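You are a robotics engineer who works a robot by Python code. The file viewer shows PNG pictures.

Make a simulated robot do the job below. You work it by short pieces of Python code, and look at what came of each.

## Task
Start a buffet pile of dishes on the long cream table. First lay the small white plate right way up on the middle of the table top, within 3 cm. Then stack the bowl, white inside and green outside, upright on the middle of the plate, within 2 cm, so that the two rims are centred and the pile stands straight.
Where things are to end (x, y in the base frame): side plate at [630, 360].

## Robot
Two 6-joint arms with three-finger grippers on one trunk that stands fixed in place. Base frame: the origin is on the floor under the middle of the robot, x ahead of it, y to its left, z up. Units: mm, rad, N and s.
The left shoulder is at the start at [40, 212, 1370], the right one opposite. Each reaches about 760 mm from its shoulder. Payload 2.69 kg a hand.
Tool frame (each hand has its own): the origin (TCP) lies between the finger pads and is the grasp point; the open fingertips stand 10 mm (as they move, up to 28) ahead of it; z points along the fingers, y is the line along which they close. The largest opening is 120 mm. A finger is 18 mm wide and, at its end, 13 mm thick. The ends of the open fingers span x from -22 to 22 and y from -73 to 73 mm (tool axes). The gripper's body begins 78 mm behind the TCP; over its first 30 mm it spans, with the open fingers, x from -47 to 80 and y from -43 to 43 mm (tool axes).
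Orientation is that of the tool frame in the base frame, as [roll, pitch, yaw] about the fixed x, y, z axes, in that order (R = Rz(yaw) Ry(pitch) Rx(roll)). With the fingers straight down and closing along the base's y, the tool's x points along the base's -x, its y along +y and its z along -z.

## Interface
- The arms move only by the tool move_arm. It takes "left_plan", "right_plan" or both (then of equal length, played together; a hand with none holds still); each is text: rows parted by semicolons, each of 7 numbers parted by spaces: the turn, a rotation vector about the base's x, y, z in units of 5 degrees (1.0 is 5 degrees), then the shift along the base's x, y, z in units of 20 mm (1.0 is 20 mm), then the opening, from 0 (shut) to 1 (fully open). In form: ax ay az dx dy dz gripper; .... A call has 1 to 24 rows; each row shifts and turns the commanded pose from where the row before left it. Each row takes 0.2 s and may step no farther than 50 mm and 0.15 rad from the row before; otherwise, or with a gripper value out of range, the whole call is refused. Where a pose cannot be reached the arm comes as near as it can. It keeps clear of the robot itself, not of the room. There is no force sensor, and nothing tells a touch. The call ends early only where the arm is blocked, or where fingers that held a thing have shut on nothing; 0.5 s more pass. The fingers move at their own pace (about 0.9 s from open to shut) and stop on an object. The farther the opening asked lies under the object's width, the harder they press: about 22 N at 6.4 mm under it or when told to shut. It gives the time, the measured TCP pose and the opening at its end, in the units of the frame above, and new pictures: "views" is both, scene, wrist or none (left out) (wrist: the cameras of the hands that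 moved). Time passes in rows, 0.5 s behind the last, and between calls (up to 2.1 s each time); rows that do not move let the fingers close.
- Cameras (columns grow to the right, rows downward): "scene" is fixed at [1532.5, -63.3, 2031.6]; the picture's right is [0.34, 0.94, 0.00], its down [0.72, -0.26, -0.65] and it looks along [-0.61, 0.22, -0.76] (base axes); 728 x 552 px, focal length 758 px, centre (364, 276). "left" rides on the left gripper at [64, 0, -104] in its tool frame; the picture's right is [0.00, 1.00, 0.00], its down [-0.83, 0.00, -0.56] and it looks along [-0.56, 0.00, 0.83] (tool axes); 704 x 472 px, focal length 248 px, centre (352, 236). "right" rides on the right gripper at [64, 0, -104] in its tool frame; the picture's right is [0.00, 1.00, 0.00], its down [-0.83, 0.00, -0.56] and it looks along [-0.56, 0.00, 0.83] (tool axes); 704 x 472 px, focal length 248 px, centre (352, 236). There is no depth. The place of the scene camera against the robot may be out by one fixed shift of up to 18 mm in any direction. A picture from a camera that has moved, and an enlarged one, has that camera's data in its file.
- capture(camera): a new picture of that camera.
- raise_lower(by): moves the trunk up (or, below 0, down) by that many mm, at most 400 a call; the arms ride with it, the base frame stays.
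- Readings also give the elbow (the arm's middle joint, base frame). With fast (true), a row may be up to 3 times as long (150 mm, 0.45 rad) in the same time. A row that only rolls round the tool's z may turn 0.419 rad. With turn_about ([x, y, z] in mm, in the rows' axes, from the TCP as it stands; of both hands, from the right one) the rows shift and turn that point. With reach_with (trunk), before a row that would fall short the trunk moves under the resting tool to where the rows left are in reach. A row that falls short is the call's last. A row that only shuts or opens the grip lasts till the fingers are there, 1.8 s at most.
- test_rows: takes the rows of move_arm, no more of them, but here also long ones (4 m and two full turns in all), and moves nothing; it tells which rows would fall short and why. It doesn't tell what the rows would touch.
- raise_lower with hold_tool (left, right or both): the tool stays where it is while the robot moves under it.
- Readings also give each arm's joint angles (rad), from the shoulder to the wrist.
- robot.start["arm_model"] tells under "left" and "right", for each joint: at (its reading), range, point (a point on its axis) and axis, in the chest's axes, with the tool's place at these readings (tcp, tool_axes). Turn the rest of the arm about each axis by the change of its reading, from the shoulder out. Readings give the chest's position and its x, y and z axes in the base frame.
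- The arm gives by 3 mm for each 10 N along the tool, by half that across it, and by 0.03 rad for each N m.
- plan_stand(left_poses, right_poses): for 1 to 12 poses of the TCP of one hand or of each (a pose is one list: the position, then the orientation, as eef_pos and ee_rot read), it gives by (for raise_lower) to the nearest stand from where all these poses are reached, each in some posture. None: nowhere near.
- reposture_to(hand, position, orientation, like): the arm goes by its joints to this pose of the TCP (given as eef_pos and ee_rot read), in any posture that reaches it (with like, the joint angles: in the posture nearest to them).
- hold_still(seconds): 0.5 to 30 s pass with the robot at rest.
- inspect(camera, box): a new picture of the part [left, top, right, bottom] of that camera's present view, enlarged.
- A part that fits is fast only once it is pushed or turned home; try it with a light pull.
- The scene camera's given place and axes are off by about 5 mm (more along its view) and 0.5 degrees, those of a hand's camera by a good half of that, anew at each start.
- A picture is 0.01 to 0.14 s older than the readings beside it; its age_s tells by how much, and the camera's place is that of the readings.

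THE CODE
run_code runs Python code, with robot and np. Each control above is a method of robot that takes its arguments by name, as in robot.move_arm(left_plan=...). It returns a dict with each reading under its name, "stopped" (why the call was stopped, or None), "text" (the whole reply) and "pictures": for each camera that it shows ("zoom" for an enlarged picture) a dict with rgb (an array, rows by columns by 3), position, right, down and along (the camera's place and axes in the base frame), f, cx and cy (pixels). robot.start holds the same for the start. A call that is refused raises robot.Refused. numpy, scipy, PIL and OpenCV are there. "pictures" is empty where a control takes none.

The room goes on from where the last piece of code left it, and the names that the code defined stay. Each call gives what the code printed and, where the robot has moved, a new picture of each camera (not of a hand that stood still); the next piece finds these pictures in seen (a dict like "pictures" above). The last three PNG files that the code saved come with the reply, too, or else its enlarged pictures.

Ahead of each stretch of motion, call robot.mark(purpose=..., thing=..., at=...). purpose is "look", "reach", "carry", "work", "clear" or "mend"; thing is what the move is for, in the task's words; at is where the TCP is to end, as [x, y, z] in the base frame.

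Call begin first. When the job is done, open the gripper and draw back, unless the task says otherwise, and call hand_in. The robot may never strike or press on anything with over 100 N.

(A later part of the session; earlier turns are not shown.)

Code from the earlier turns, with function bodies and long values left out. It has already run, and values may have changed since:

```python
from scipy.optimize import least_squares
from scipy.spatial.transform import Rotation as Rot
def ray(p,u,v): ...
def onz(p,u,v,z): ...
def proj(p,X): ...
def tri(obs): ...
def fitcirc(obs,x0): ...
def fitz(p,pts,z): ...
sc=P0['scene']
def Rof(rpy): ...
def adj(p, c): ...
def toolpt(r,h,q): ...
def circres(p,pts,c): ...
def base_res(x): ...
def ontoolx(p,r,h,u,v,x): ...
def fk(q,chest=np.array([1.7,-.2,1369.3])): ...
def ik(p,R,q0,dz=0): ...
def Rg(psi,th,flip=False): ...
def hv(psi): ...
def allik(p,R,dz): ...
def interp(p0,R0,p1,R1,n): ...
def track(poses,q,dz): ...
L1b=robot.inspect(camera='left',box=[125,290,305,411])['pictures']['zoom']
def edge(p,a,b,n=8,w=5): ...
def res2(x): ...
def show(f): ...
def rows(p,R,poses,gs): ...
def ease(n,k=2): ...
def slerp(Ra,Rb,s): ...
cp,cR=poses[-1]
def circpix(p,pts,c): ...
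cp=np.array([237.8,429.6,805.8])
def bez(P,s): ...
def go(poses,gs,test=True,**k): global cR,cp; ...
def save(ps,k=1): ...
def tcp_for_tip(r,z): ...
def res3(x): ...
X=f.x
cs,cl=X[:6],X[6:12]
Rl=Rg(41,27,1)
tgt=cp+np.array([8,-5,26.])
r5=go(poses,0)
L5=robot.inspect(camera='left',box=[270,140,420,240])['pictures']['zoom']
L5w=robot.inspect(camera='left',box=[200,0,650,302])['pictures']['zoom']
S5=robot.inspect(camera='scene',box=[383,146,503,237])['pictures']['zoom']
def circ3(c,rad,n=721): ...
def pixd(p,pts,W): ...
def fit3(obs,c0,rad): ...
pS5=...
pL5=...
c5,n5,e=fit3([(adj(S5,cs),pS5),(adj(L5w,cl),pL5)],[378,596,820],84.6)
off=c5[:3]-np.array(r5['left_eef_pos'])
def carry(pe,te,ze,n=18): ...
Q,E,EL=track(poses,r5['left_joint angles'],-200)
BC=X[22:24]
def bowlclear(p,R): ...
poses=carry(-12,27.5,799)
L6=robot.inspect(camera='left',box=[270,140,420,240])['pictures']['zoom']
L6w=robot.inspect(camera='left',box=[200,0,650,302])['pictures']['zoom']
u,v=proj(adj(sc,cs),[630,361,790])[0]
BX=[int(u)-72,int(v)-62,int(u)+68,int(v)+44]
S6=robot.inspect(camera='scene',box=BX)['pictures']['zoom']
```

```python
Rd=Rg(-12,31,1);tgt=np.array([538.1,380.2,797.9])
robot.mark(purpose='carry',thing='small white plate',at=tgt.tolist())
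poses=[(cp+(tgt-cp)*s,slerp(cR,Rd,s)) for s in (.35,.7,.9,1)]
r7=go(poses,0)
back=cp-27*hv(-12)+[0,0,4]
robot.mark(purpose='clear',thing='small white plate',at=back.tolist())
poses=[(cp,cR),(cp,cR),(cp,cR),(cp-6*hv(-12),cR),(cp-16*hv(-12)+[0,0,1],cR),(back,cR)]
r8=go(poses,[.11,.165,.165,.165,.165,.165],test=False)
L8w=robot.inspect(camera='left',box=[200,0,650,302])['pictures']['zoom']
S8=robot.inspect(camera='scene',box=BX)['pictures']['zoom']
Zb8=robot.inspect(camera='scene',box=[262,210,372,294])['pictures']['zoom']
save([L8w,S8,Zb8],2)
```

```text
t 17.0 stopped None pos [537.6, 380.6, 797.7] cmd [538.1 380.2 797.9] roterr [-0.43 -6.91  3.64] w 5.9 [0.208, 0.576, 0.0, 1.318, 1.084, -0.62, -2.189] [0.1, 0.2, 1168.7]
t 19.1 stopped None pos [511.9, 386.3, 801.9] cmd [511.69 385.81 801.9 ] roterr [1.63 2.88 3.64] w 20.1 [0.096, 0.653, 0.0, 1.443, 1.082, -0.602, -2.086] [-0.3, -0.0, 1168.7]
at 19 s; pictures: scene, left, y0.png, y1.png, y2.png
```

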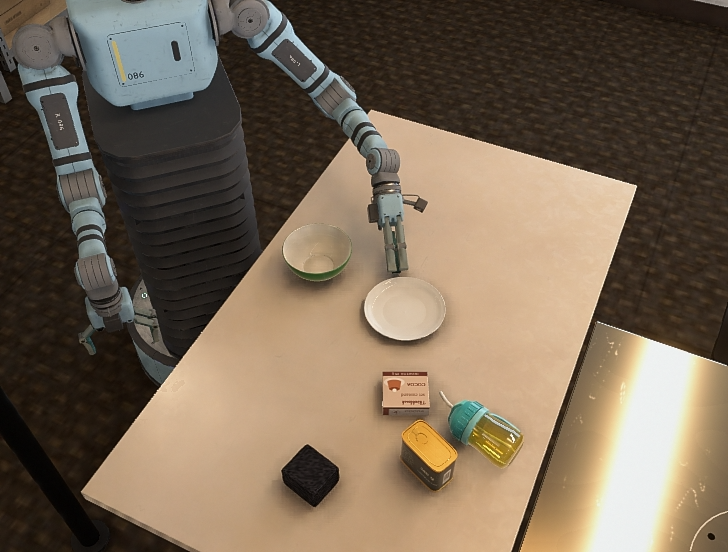

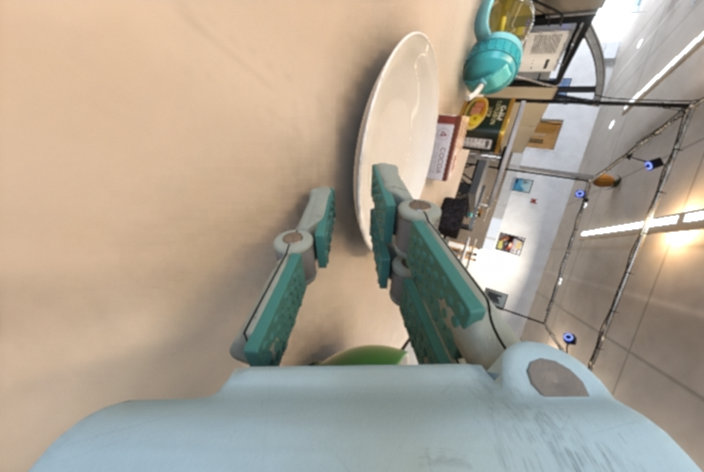

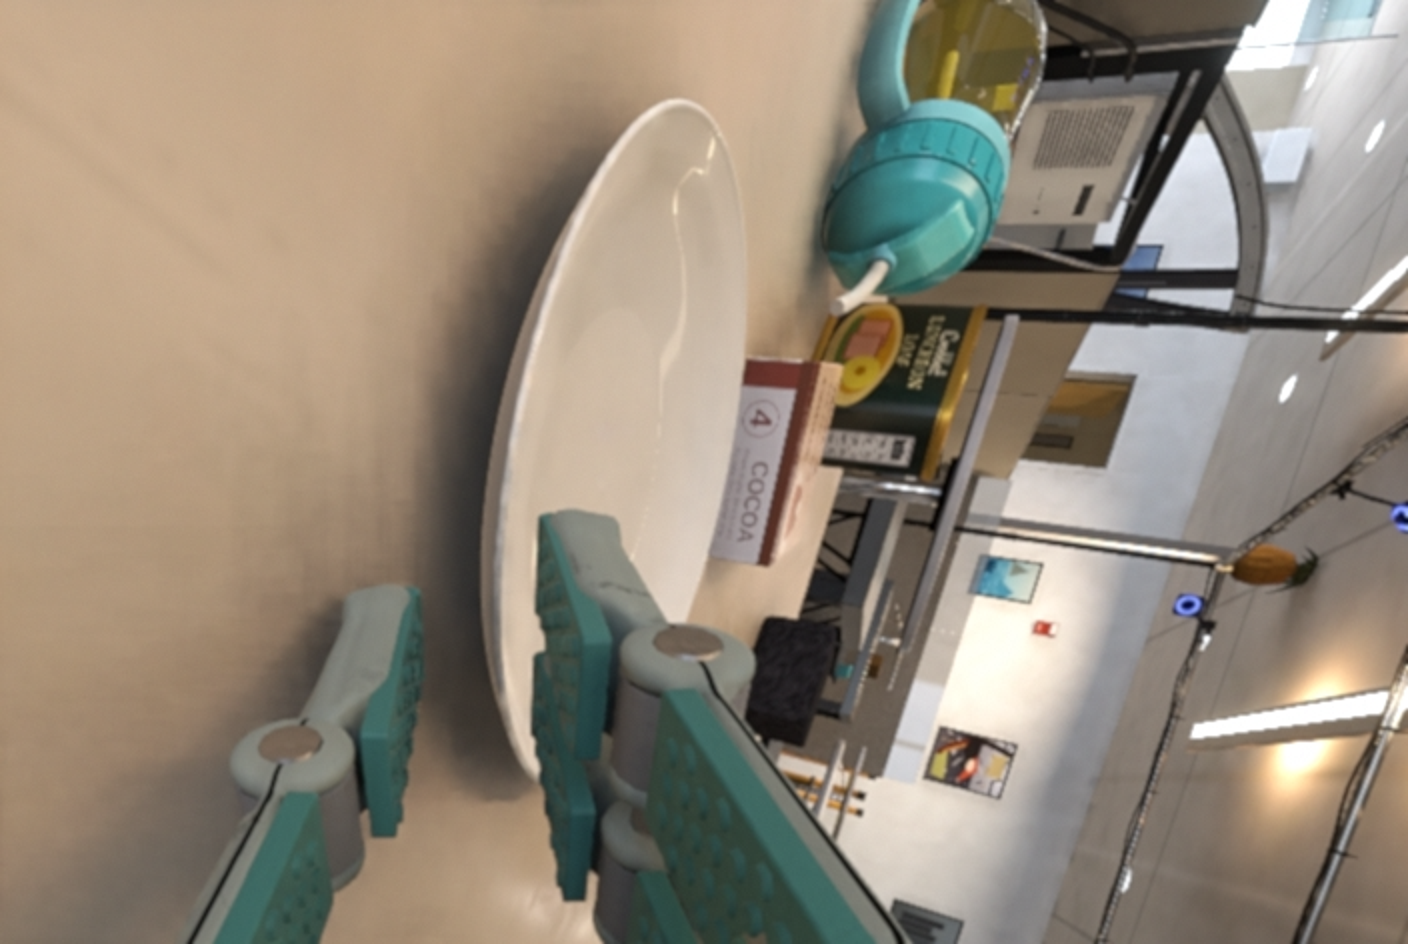

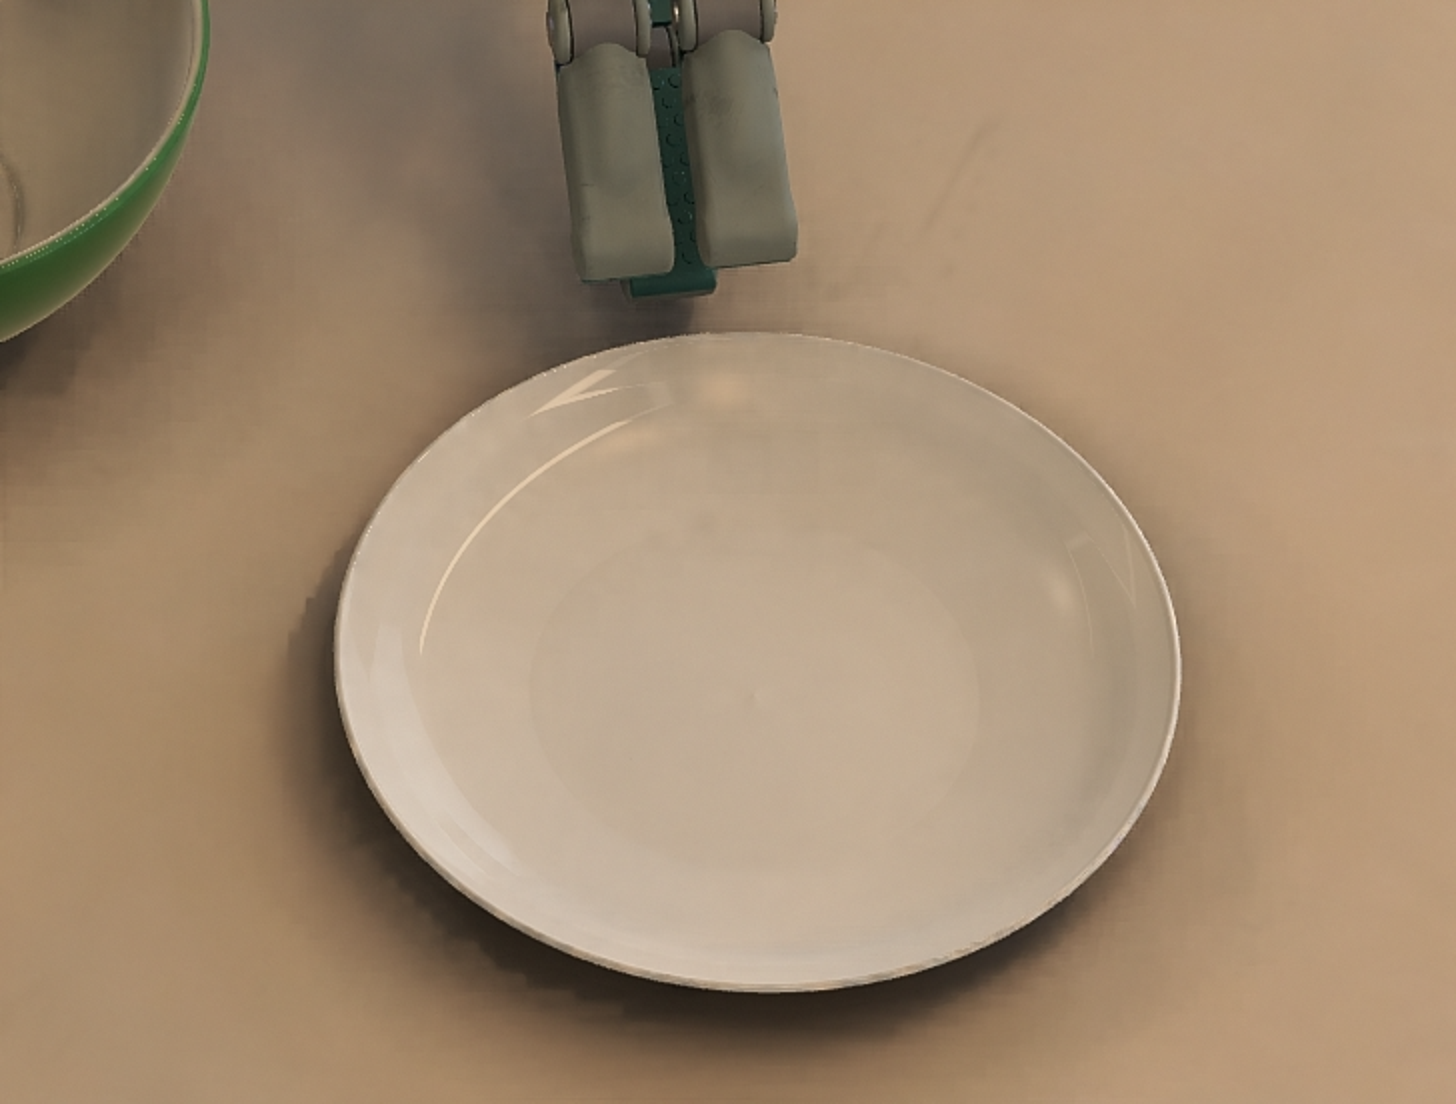

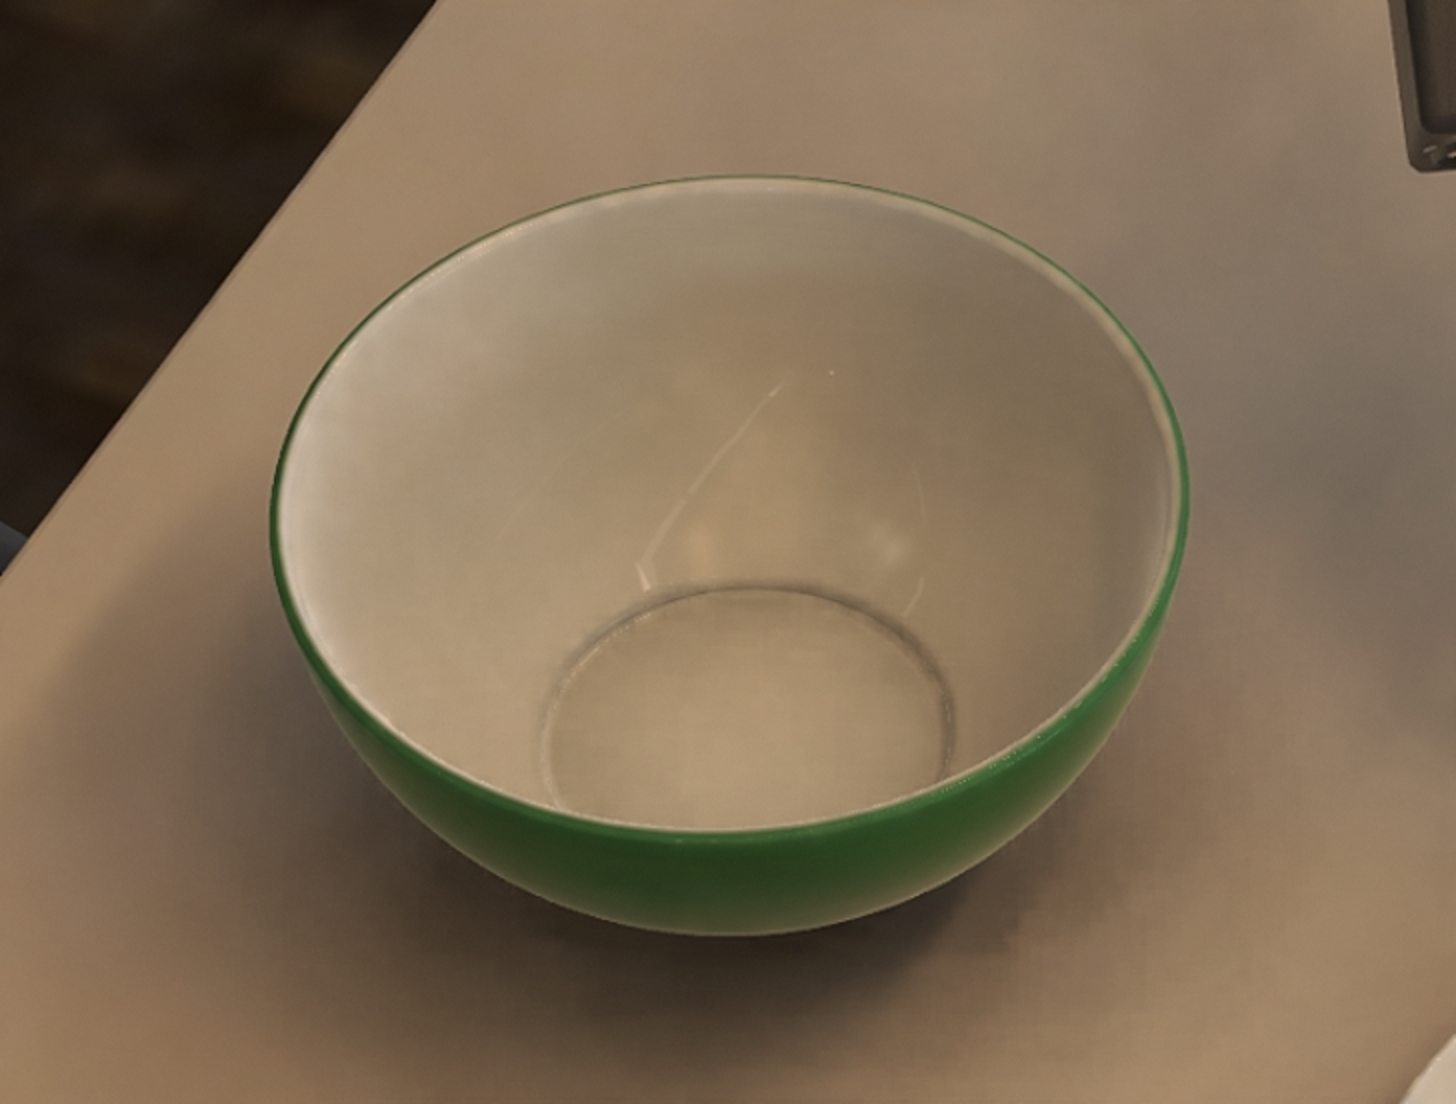

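```python
pS8=np.array([(333,660),(360,540),(450,428),(590,355),(750,331),(900,354),(1030,415),(1130,515),(1182,670),(1145,800),(1040,910),(900,976),(770,994),(620,973),(480,908),(375,800)])/2
pL8=np.array([(678,97),(640,116),(590,185),(545,290),(515,420),(500,550),(502,680),(530,775),(692,605),(720,520),(743,390),(746,270),(730,160),(708,113)])/2
c8,n8,e=fit3([(adj(S8,cs),pS8),(adj(L8w,cl),pL8)],[630,361,785],84.6);print(c8,np.degrees(n8[:2]),e, fitz(adj(S8,cs),pS8,785.3))
sil=[(adj(Zb8,cs),np.array([(735,937),(600,916),(500,868),(400,790),(340,715),(290,620),(900,903),(1000,843),(1100,745),(1150,660),(1180,570)])/2),
     (adj(L1b,cl+X[32:38]),[(260,152),(330,127),(400,119),(480,126),(560,163),(615,220),(648,285)])]
zs=np.arange(775,836,5.);print(zs)
for p,pts in sil: print(np.array([min(np.linalg.norm(onz(p,u,v,z)[:2]-BC) for u,v in pts) for z in zs]))
B3=np.array([*BC,834.3])
for psi in (-12,-30):
    Rb=Rg(psi,72,1);g=B3-72*hv(psi);pre=g-48*Rb[:,2]
    P=[cp,cp+[-10,0,90],pre+[15,25,45],pre]
    poses=[(bez(P,s),slerp(cR,Rb,s)) for s in ease(13)]
    pl=np.array([630,361,842])-72*hv(psi)
    Q,E,EL=track(poses+[(g,Rb)]+interp(g+[0,0,50],Rb,pl,Rb,4),r8['left_joint angles'],-200);print(psi,Q,E.max())
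```

```text
[628.71 361.83 787.25  -0.     0.  ] [0.05 0.21] 1.3451036957530955 (array([627.3, 362.6,  84.7]), np.float64(0.56))
[775. 780. 785. 790. 795. 800. 805. 810. 815. 820. 825. 830. 835.]
[43.8  48.02 52.25 56.26 59.53 62.64 65.83 68.06 70.4  71.88 73.43 74.1  75.04]
[39.25 45.42 51.75 56.53 59.89 63.73 66.73 70.23 74.69 79.96 85.88 92.33 99.21]
-12 [[ 0.1   0.65  0.    1.44  1.08 -0.6  -2.09]
 [ 0.09  0.67  0.    1.48  1.05 -0.64 -2.02]
 [ 0.09  0.71  0.    1.57  0.97 -0.72 -1.89]
 [ 0.09  0.76  0.    1.69  0.9  -0.86 -1.73]
 [ 0.09  0.79  0.    1.82  0.85 -1.   -1.6 ]
 [ 0.09  0.82  0.    1.93  0.83 -1.14 -1.5 ]
 [ 0.11  0.82  0.    2.04  0.81 -1.29 -1.42]
 [ 0.14  0.79  0.    2.14  0.79 -1.46 -1.36]
 [ 0.17  0.73  0.    2.22  0.77 -1.64 -1.32]
 [ 0.21  0.64  0.    2.28  0.73 -1.82 -1.31]
 [ 0.24  0.53  0.    2.32  0.68 -1.98 -1.33]
 [ 0.22  0.51  0.    2.33  0.68 -2.01 -1.33]
 [ 0.2   0.5   0.    2.32  0.68 -2.01 -1.33]
 [ 0.19  0.49  0.    2.31  0.67 -2.01 -1.34]
 [ 0.19  0.27  0.    2.17  0.38 -2.01 -1.57]
 [ 0.38  0.4   0.    2.01  0.54 -2.01 -1.54]
 [ 0.51  0.41  0.    1.73  0.5  -1.91 -1.68]
 [ 0.65  0.41  0.    1.4   0.46 -1.76 -1.83]
 [ 0.86  0.4   0.    0.95  0.4  -1.55 -2.  ]] 18.260770648469205
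-30 [[ 0.1   0.65  0.    1.44  1.08 -0.6  -2.09]
 [ 0.09  0.67  0.    1.48  1.06 -0.64 -2.05]
 [ 0.1   0.71  0.    1.55  1.02 -0.72 -1.95]
 [ 0.1   0.77  0.    1.66  0.98 -0.85 -1.84]
 [ 0.1   0.82  0.    1.76  0.96 -0.97 -1.76]
 [ 0.11  0.86  0.    1.86  0.96 -1.09 -1.68]
 [ 0.12  0.88  0.    1.95  0.96 -1.22 -1.63]
 [ 0.14  0.89  0.    2.03  0.97 -1.34 -1.58]
 [ 0.16  0.86  0.    2.1   0.97 -1.48 -1.55]
 [ 0.2   0.81  0.    2.15  0.96 -1.62 -1.54]
 [ 0.23  0.74  0.    2.19  0.93 -1.77 -1.55]
 [ 0.26  0.65  0.    2.2   0.89 -1.91 -1.58]
 [ 0.27  0.59  0.    2.19  0.84 -1.99 -1.62]
 [ 0.27  0.57  0.    2.18  0.83 -2.01 -1.64]
 [ 0.22  0.45  0.    2.06  0.64 -1.92 -1.79]
 [ 0.43  0.51  0.    1.87  0.72 -1.96 -1.85]
 [ 0.56  0.5   0.    1.57  0.66 -1.85 -2.03]
 [ 0.74  0.47  0.    1.18  0.58 -1.71 -2.23]
 [ 1.07  0.44  0.    0.5   0.45 -1.42 -2.49]] 1.2026633470738362
at 19 s; pictures: none, as the robot has not moved
```

```python
def bowlplan(psi,th=73):
    Rb=Rg(psi,th,1);rim=B3-72.3*hv(psi);g=rim+3*Rb[:,2];pre=rim-44*Rb[:,2]
    P=[cp,cp+[-15,0,75],pre+[12,25,35],pre]
    return Rb,g,pre,[(bez(P,s),slerp(cR,Rb,s)) for s in ease(12)]
for psi in (-40,-50):
    Rb,g,pre,poses=bowlplan(psi)
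    pl=np.array([630,361,840])-72*hv(-10)
    Q,E,EL=track(poses+[(g,Rb),(g+[10,8,35],Rb)]+interp(g+[0,0,50],Rb,pl,Rg(-10,73,1),5),r8['left_joint angles'],-200);print(psi,Q[:,5],Q[-1],E.max())
    for p,R in poses:
        W=p+np.array([(x,y,z) for x in(-55,80) for y in(-45,0,45) for z in(-78,-110,-150,-200)]+[(x,y,z) for x in (-24,24) for y in (-32,32) for z in (28,-30)])@R.T
        d=np.hypot(np.maximum(np.linalg.norm(W[:,:2]-BC,axis=1)-75,0),np.maximum(W[:,2]-835,0));print(round(d.min()),end=' ')
    print()
```

```text
-40 [-0.6  -0.64 -0.73 -0.86 -0.99 -1.12 -1.25 -1.39 -1.54 -1.7  -1.86 -1.95 -1.99 -1.91 -1.99 -1.99 -1.92 -1.83 -1.72 -1.56] [ 0.86  0.39  0.    0.94  0.37 -1.56 -1.96] 1.628682880034398e-10
45 53 57 45 34 25 23 25 29 33 28 24 
-50 [-0.6  -0.64 -0.73 -0.87 -0.99 -1.12 -1.25 -1.39 -1.54 -1.7  -1.85 -1.94 -1.98 -1.9  -1.98 -1.98 -1.91 -1.82 -1.71 -1.56] [ 0.86  0.39  0.    0.94  0.37 -1.56 -1.96] 9.892319740785918e-11
46 54 59 49 39 32 29 30 32 34 28 24
at 19 s; pictures: none, as the robot has not moved
```

```python
PSB=-45;Rb=Rg(PSB,73,1);rim=B3-72.3*hv(PSB);g=rim+3*Rb[:,2];pre=rim-42*Rb[:,2]
poses=[(bez([cp,cp+[-15,5,85],pre+[8,28,42],pre],s),slerp(cR,Rg(PSB,71,1),s)) for s in ease(12)]
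robot.mark(purpose='reach',thing='bowl',at=g.tolist())
r9=go(poses,[.165,.165]+[.25]*10)
L9w=robot.inspect(camera='left',box=[250,70,650,338])['pictures']['zoom']
Zb9=robot.inspect(camera='scene',box=[262,200,372,284])['pictures']['zoom']
save([L9w,Zb9],2)
```

```text
t 21.8 stopped None pos [389.0, 289.7, 875.0] cmd [388.56 289.66 874.46] roterr [-2.11 -2.11 -1.4 ] w 30.3 [0.312, 0.635, 0.0, 2.012, 0.944, -1.913, -1.958] [-0.1, -0.1, 1168.7]
at 22 s; pictures: scene, left, y0.png, y1.png
```

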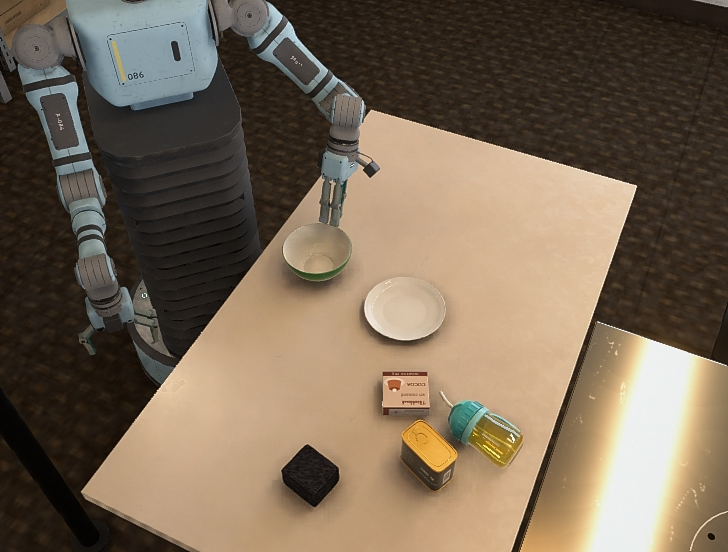

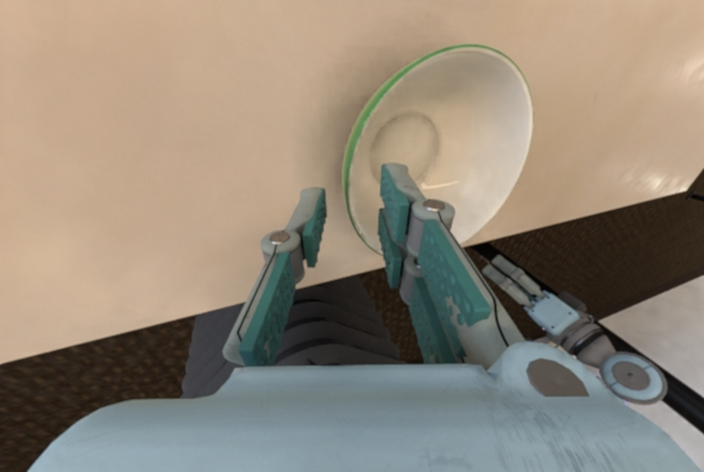

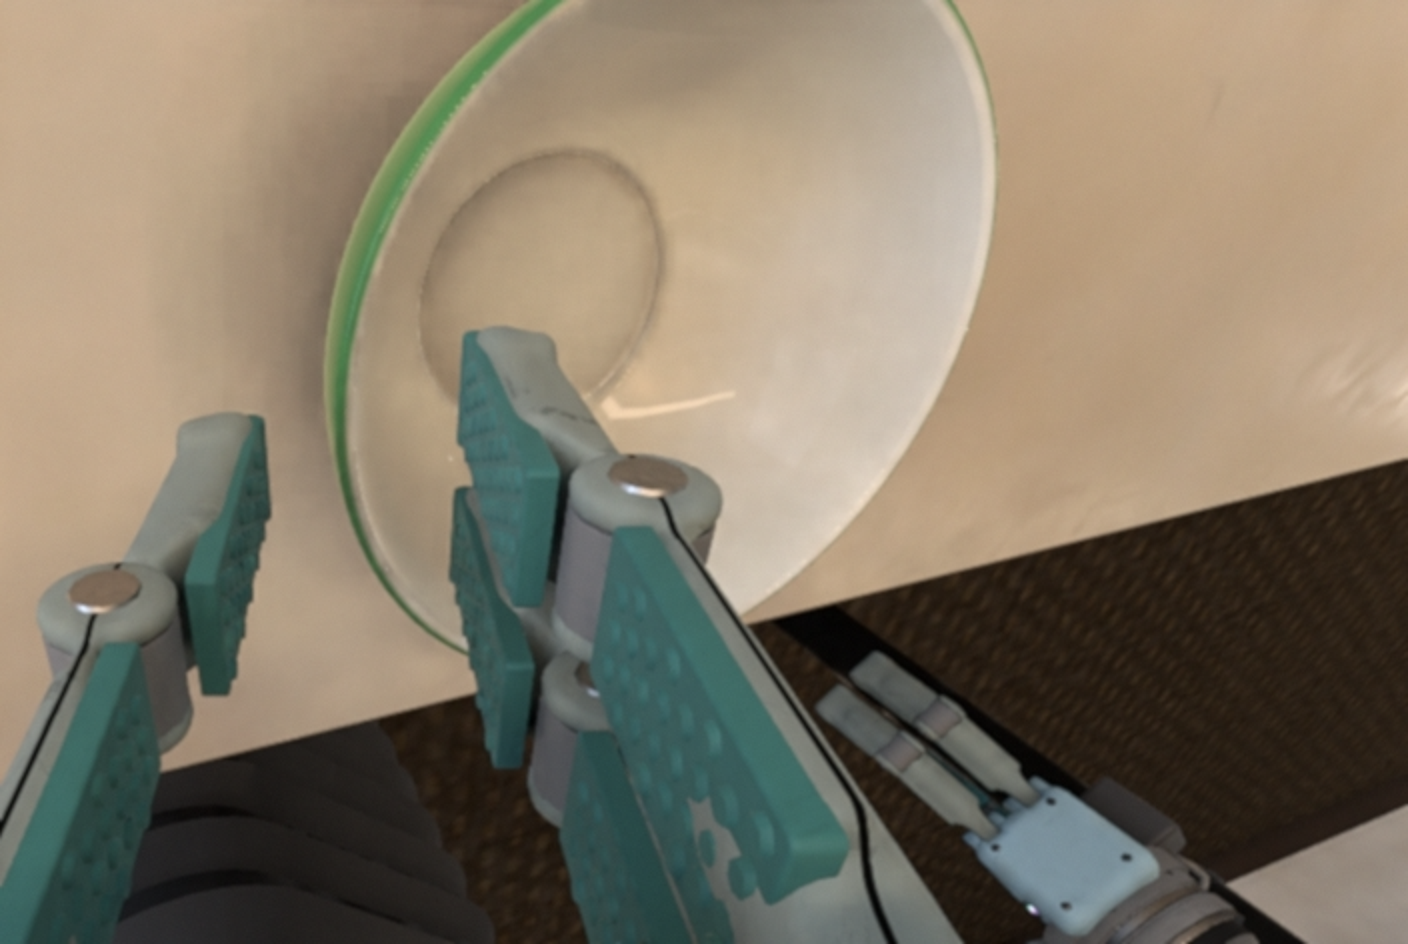

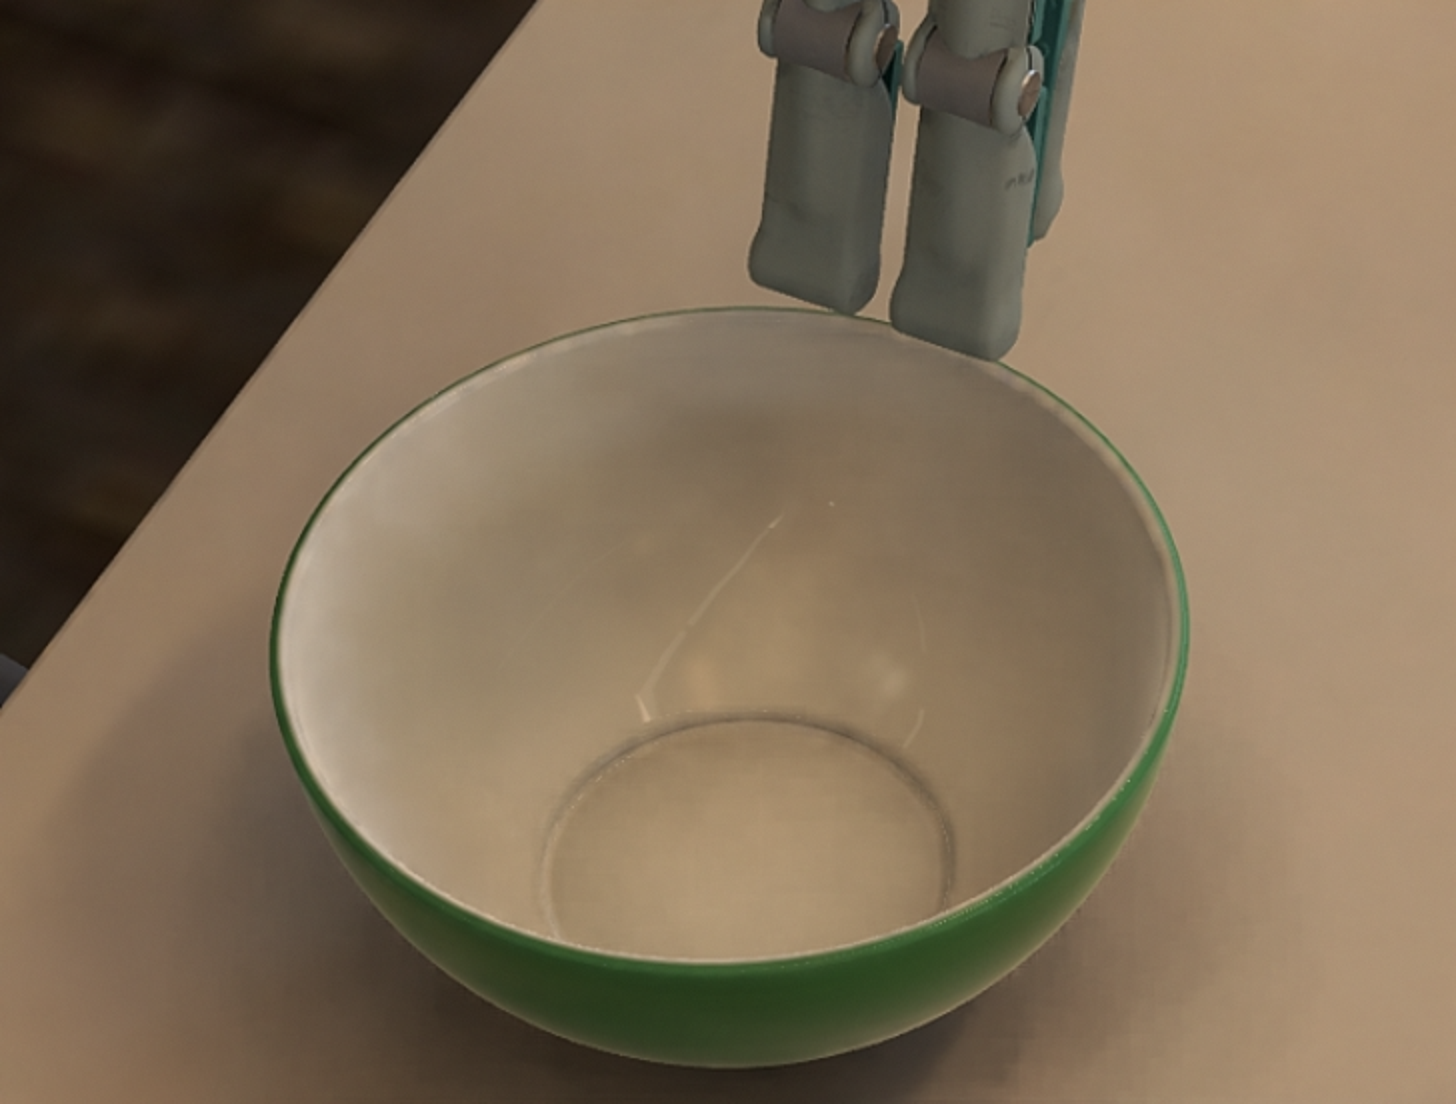

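```python
bL9=np.array([(952,0),(985,75),(999,170),(975,310),(920,430),(840,538),(750,612),(450,645),(390,588),(352,510),(340,420),(355,290),(400,185),(470,80)])/2
fb=fitz(adj(L9w,cl),bL9,834.3);print(fb,BC)
assert np.linalg.norm(fb[0][:2]-BC)<4
Bc=np.r_[(fb[0][:2]+BC)/2,834.3]
g=Bc-71.8*hv(PSB)+3*Rb[:,2]
robot.mark(purpose='reach',thing='bowl',at=g.tolist())
poses=[(cp+(g-cp)*s,slerp(cR,Rb,s)) for s in (.2,.5,.8,1,1,1)]
r10=go(poses,[.25,.25,.25,.22,.12,0])
L10=robot.inspect(camera='left',box=[230,40,680,342])['pictures']['zoom']
Zb10=robot.inspect(camera='scene',box=[262,200,372,284])['pictures']['zoom']
save([L10,Zb10],2)
```

```text
(array([448.9, 227.6,  74.1]), np.float64(0.44)) [448.37 229.85]
t 23.9 stopped None pos [398.8, 279.0, 831.7] cmd [398.48 278.88 831.43] roterr [-4.87 -4.87 -1.4 ] w 14.7 [0.29, 0.494, 0.0, 1.909, 0.754, -1.895, -2.089] [-0.3, 0.1, 1168.7]
at 24 s; pictures: scene, left, y0.png, y1.png
```

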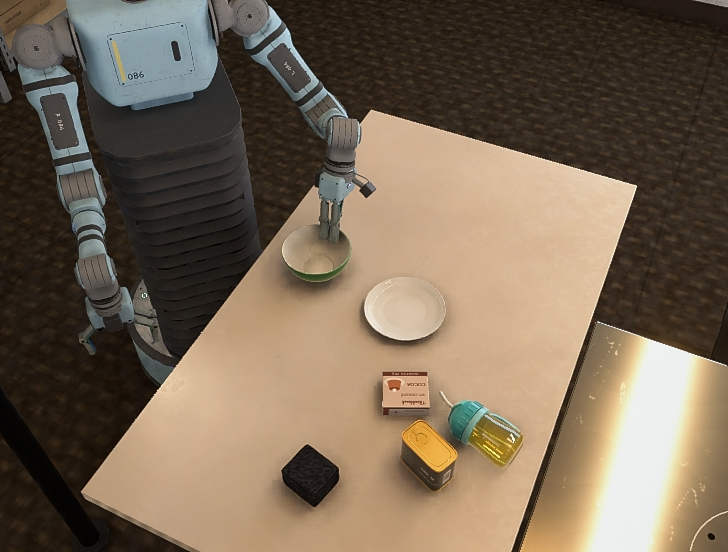

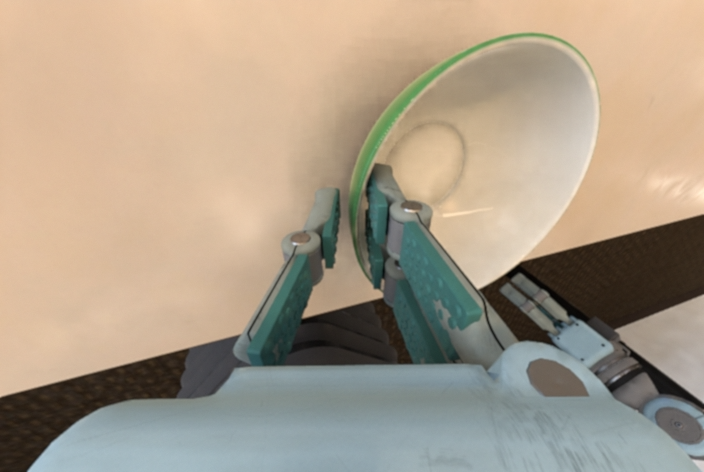

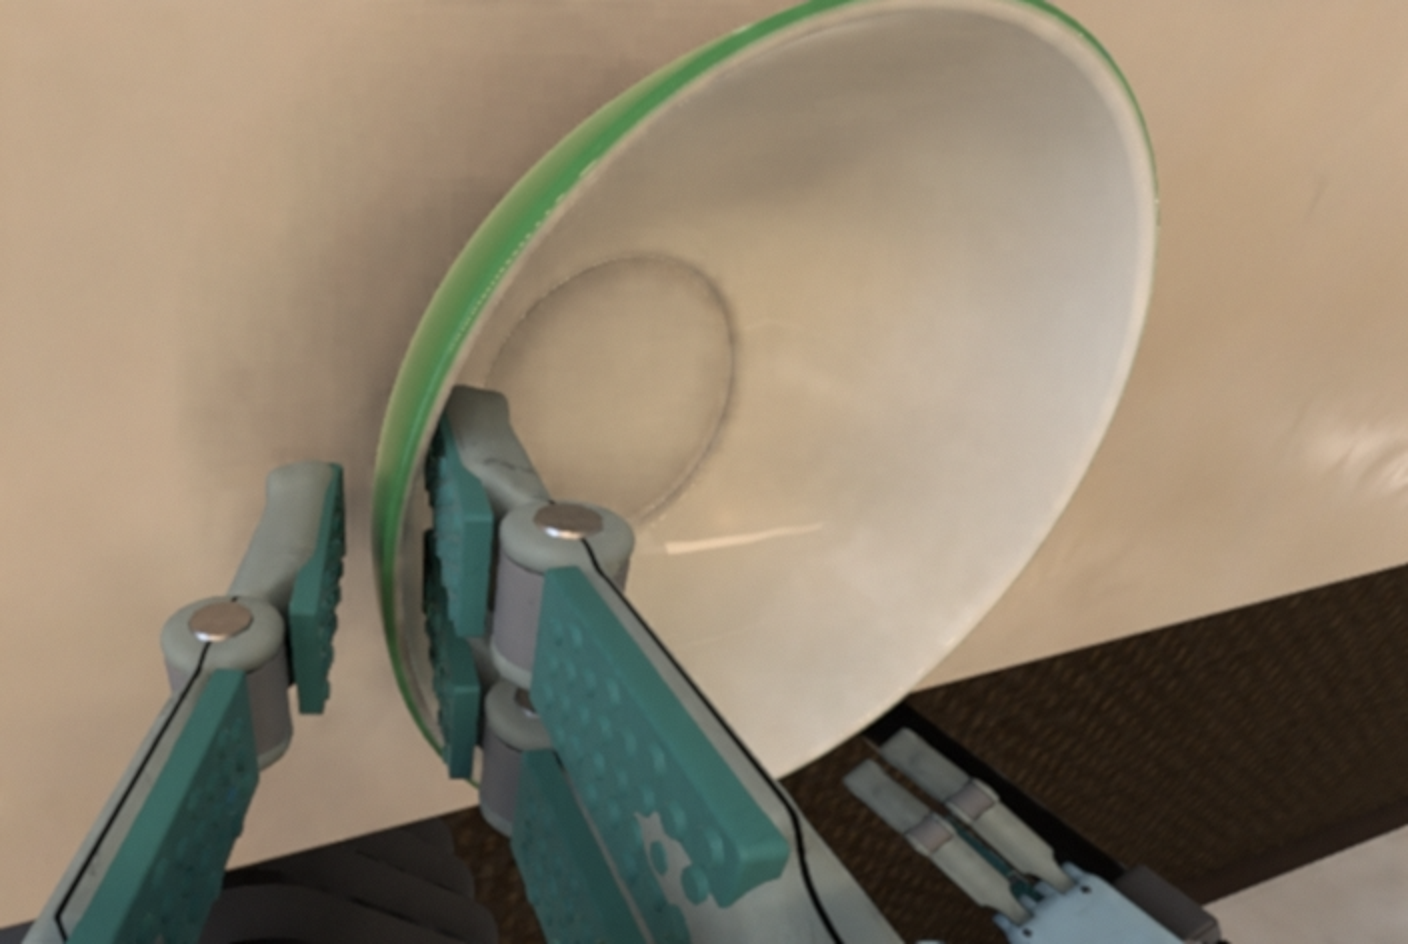

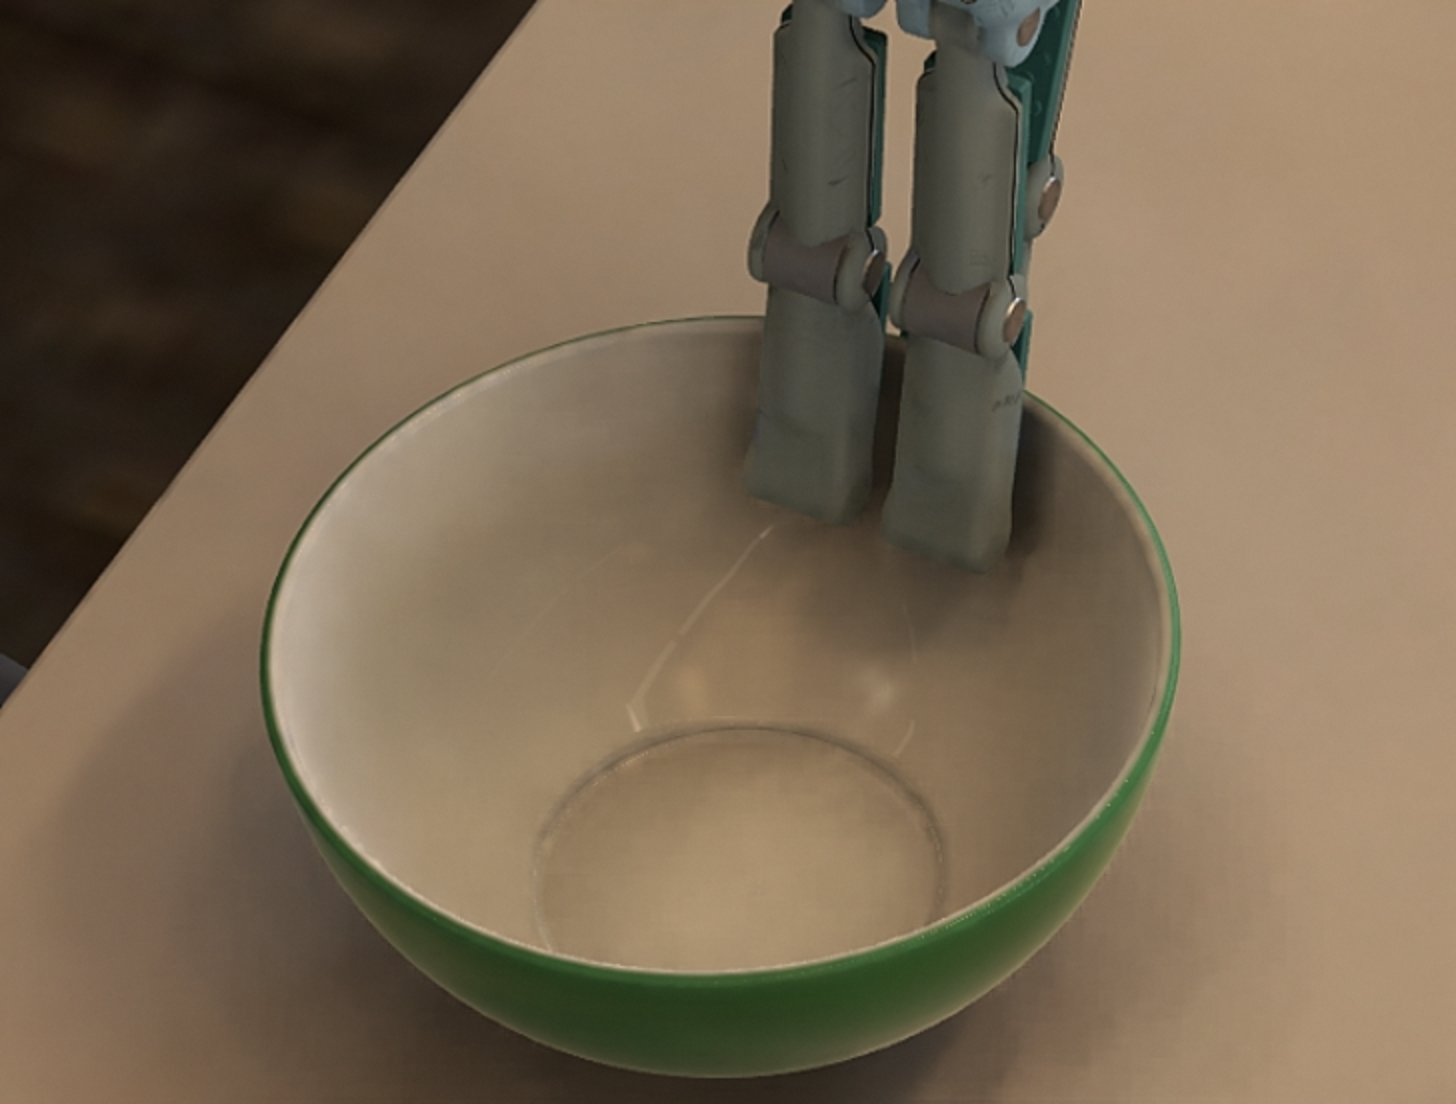

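```python
z=robot.inspect(camera='left',box=[270,160,460,288]);print(z['text'],z.keys())
L10z=z['pictures']['zoom'];save([L10z],2)
```

```text
3.69 times; it has an f, cx and cy of its own dict_keys(['stopped', 'text', '3.69 times; it has an f, cx and cy of its own', 'pictures'])
at 24 s; pictures: y0.png
```

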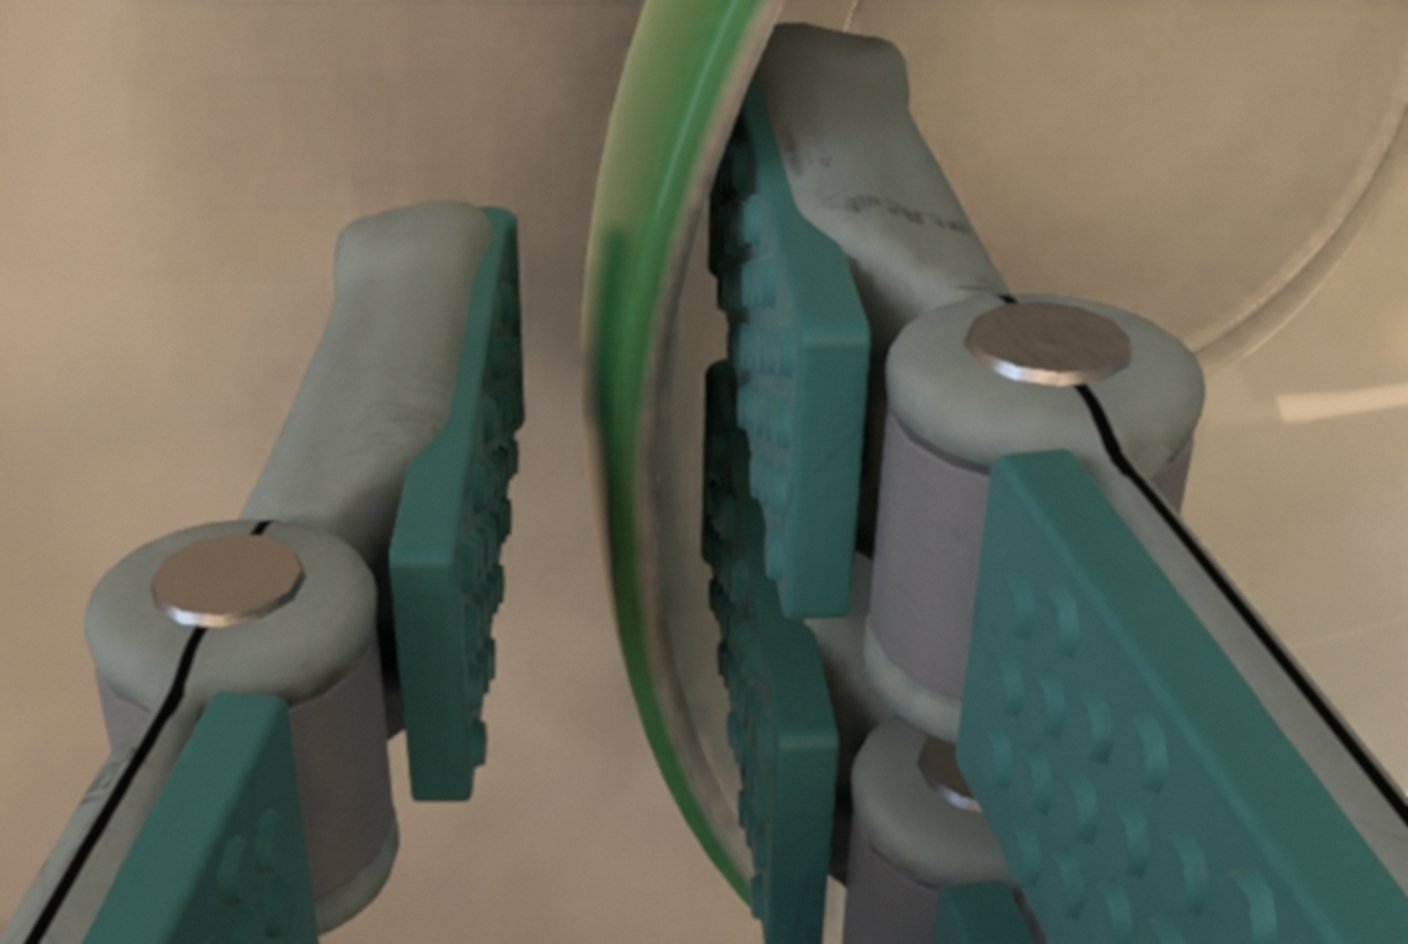

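```python
robot.mark(purpose='carry',thing='bowl',at=[557,375,838])
tgt=cp+np.array([18,10,30.])
poses=[(bez([cp,cp+[0,0,20],tgt],s),slerp(cR,Rg(-42,72,1),s)) for s in ease(5)]
r11=go(poses,0)
L11=robot.inspect(camera='left',box=[230,10,680,312])['pictures']['zoom']
Zb11=robot.inspect(camera='scene',box=[266,198,386,289])['pictures']['zoom']
save([L11,Zb11],2)
```

```text
t 25.2 stopped None pos [415.8, 287.6, 861.6] cmd [416.48 288.88 861.43] roterr [4.62 0.65 2.25] w 14.3 [0.389, 0.513, 0.0, 1.887, 0.778, -1.953, -2.025] [0.7, 0.5, 1170.2]
at 25 s; pictures: scene, left, y0.png, y1.png
```

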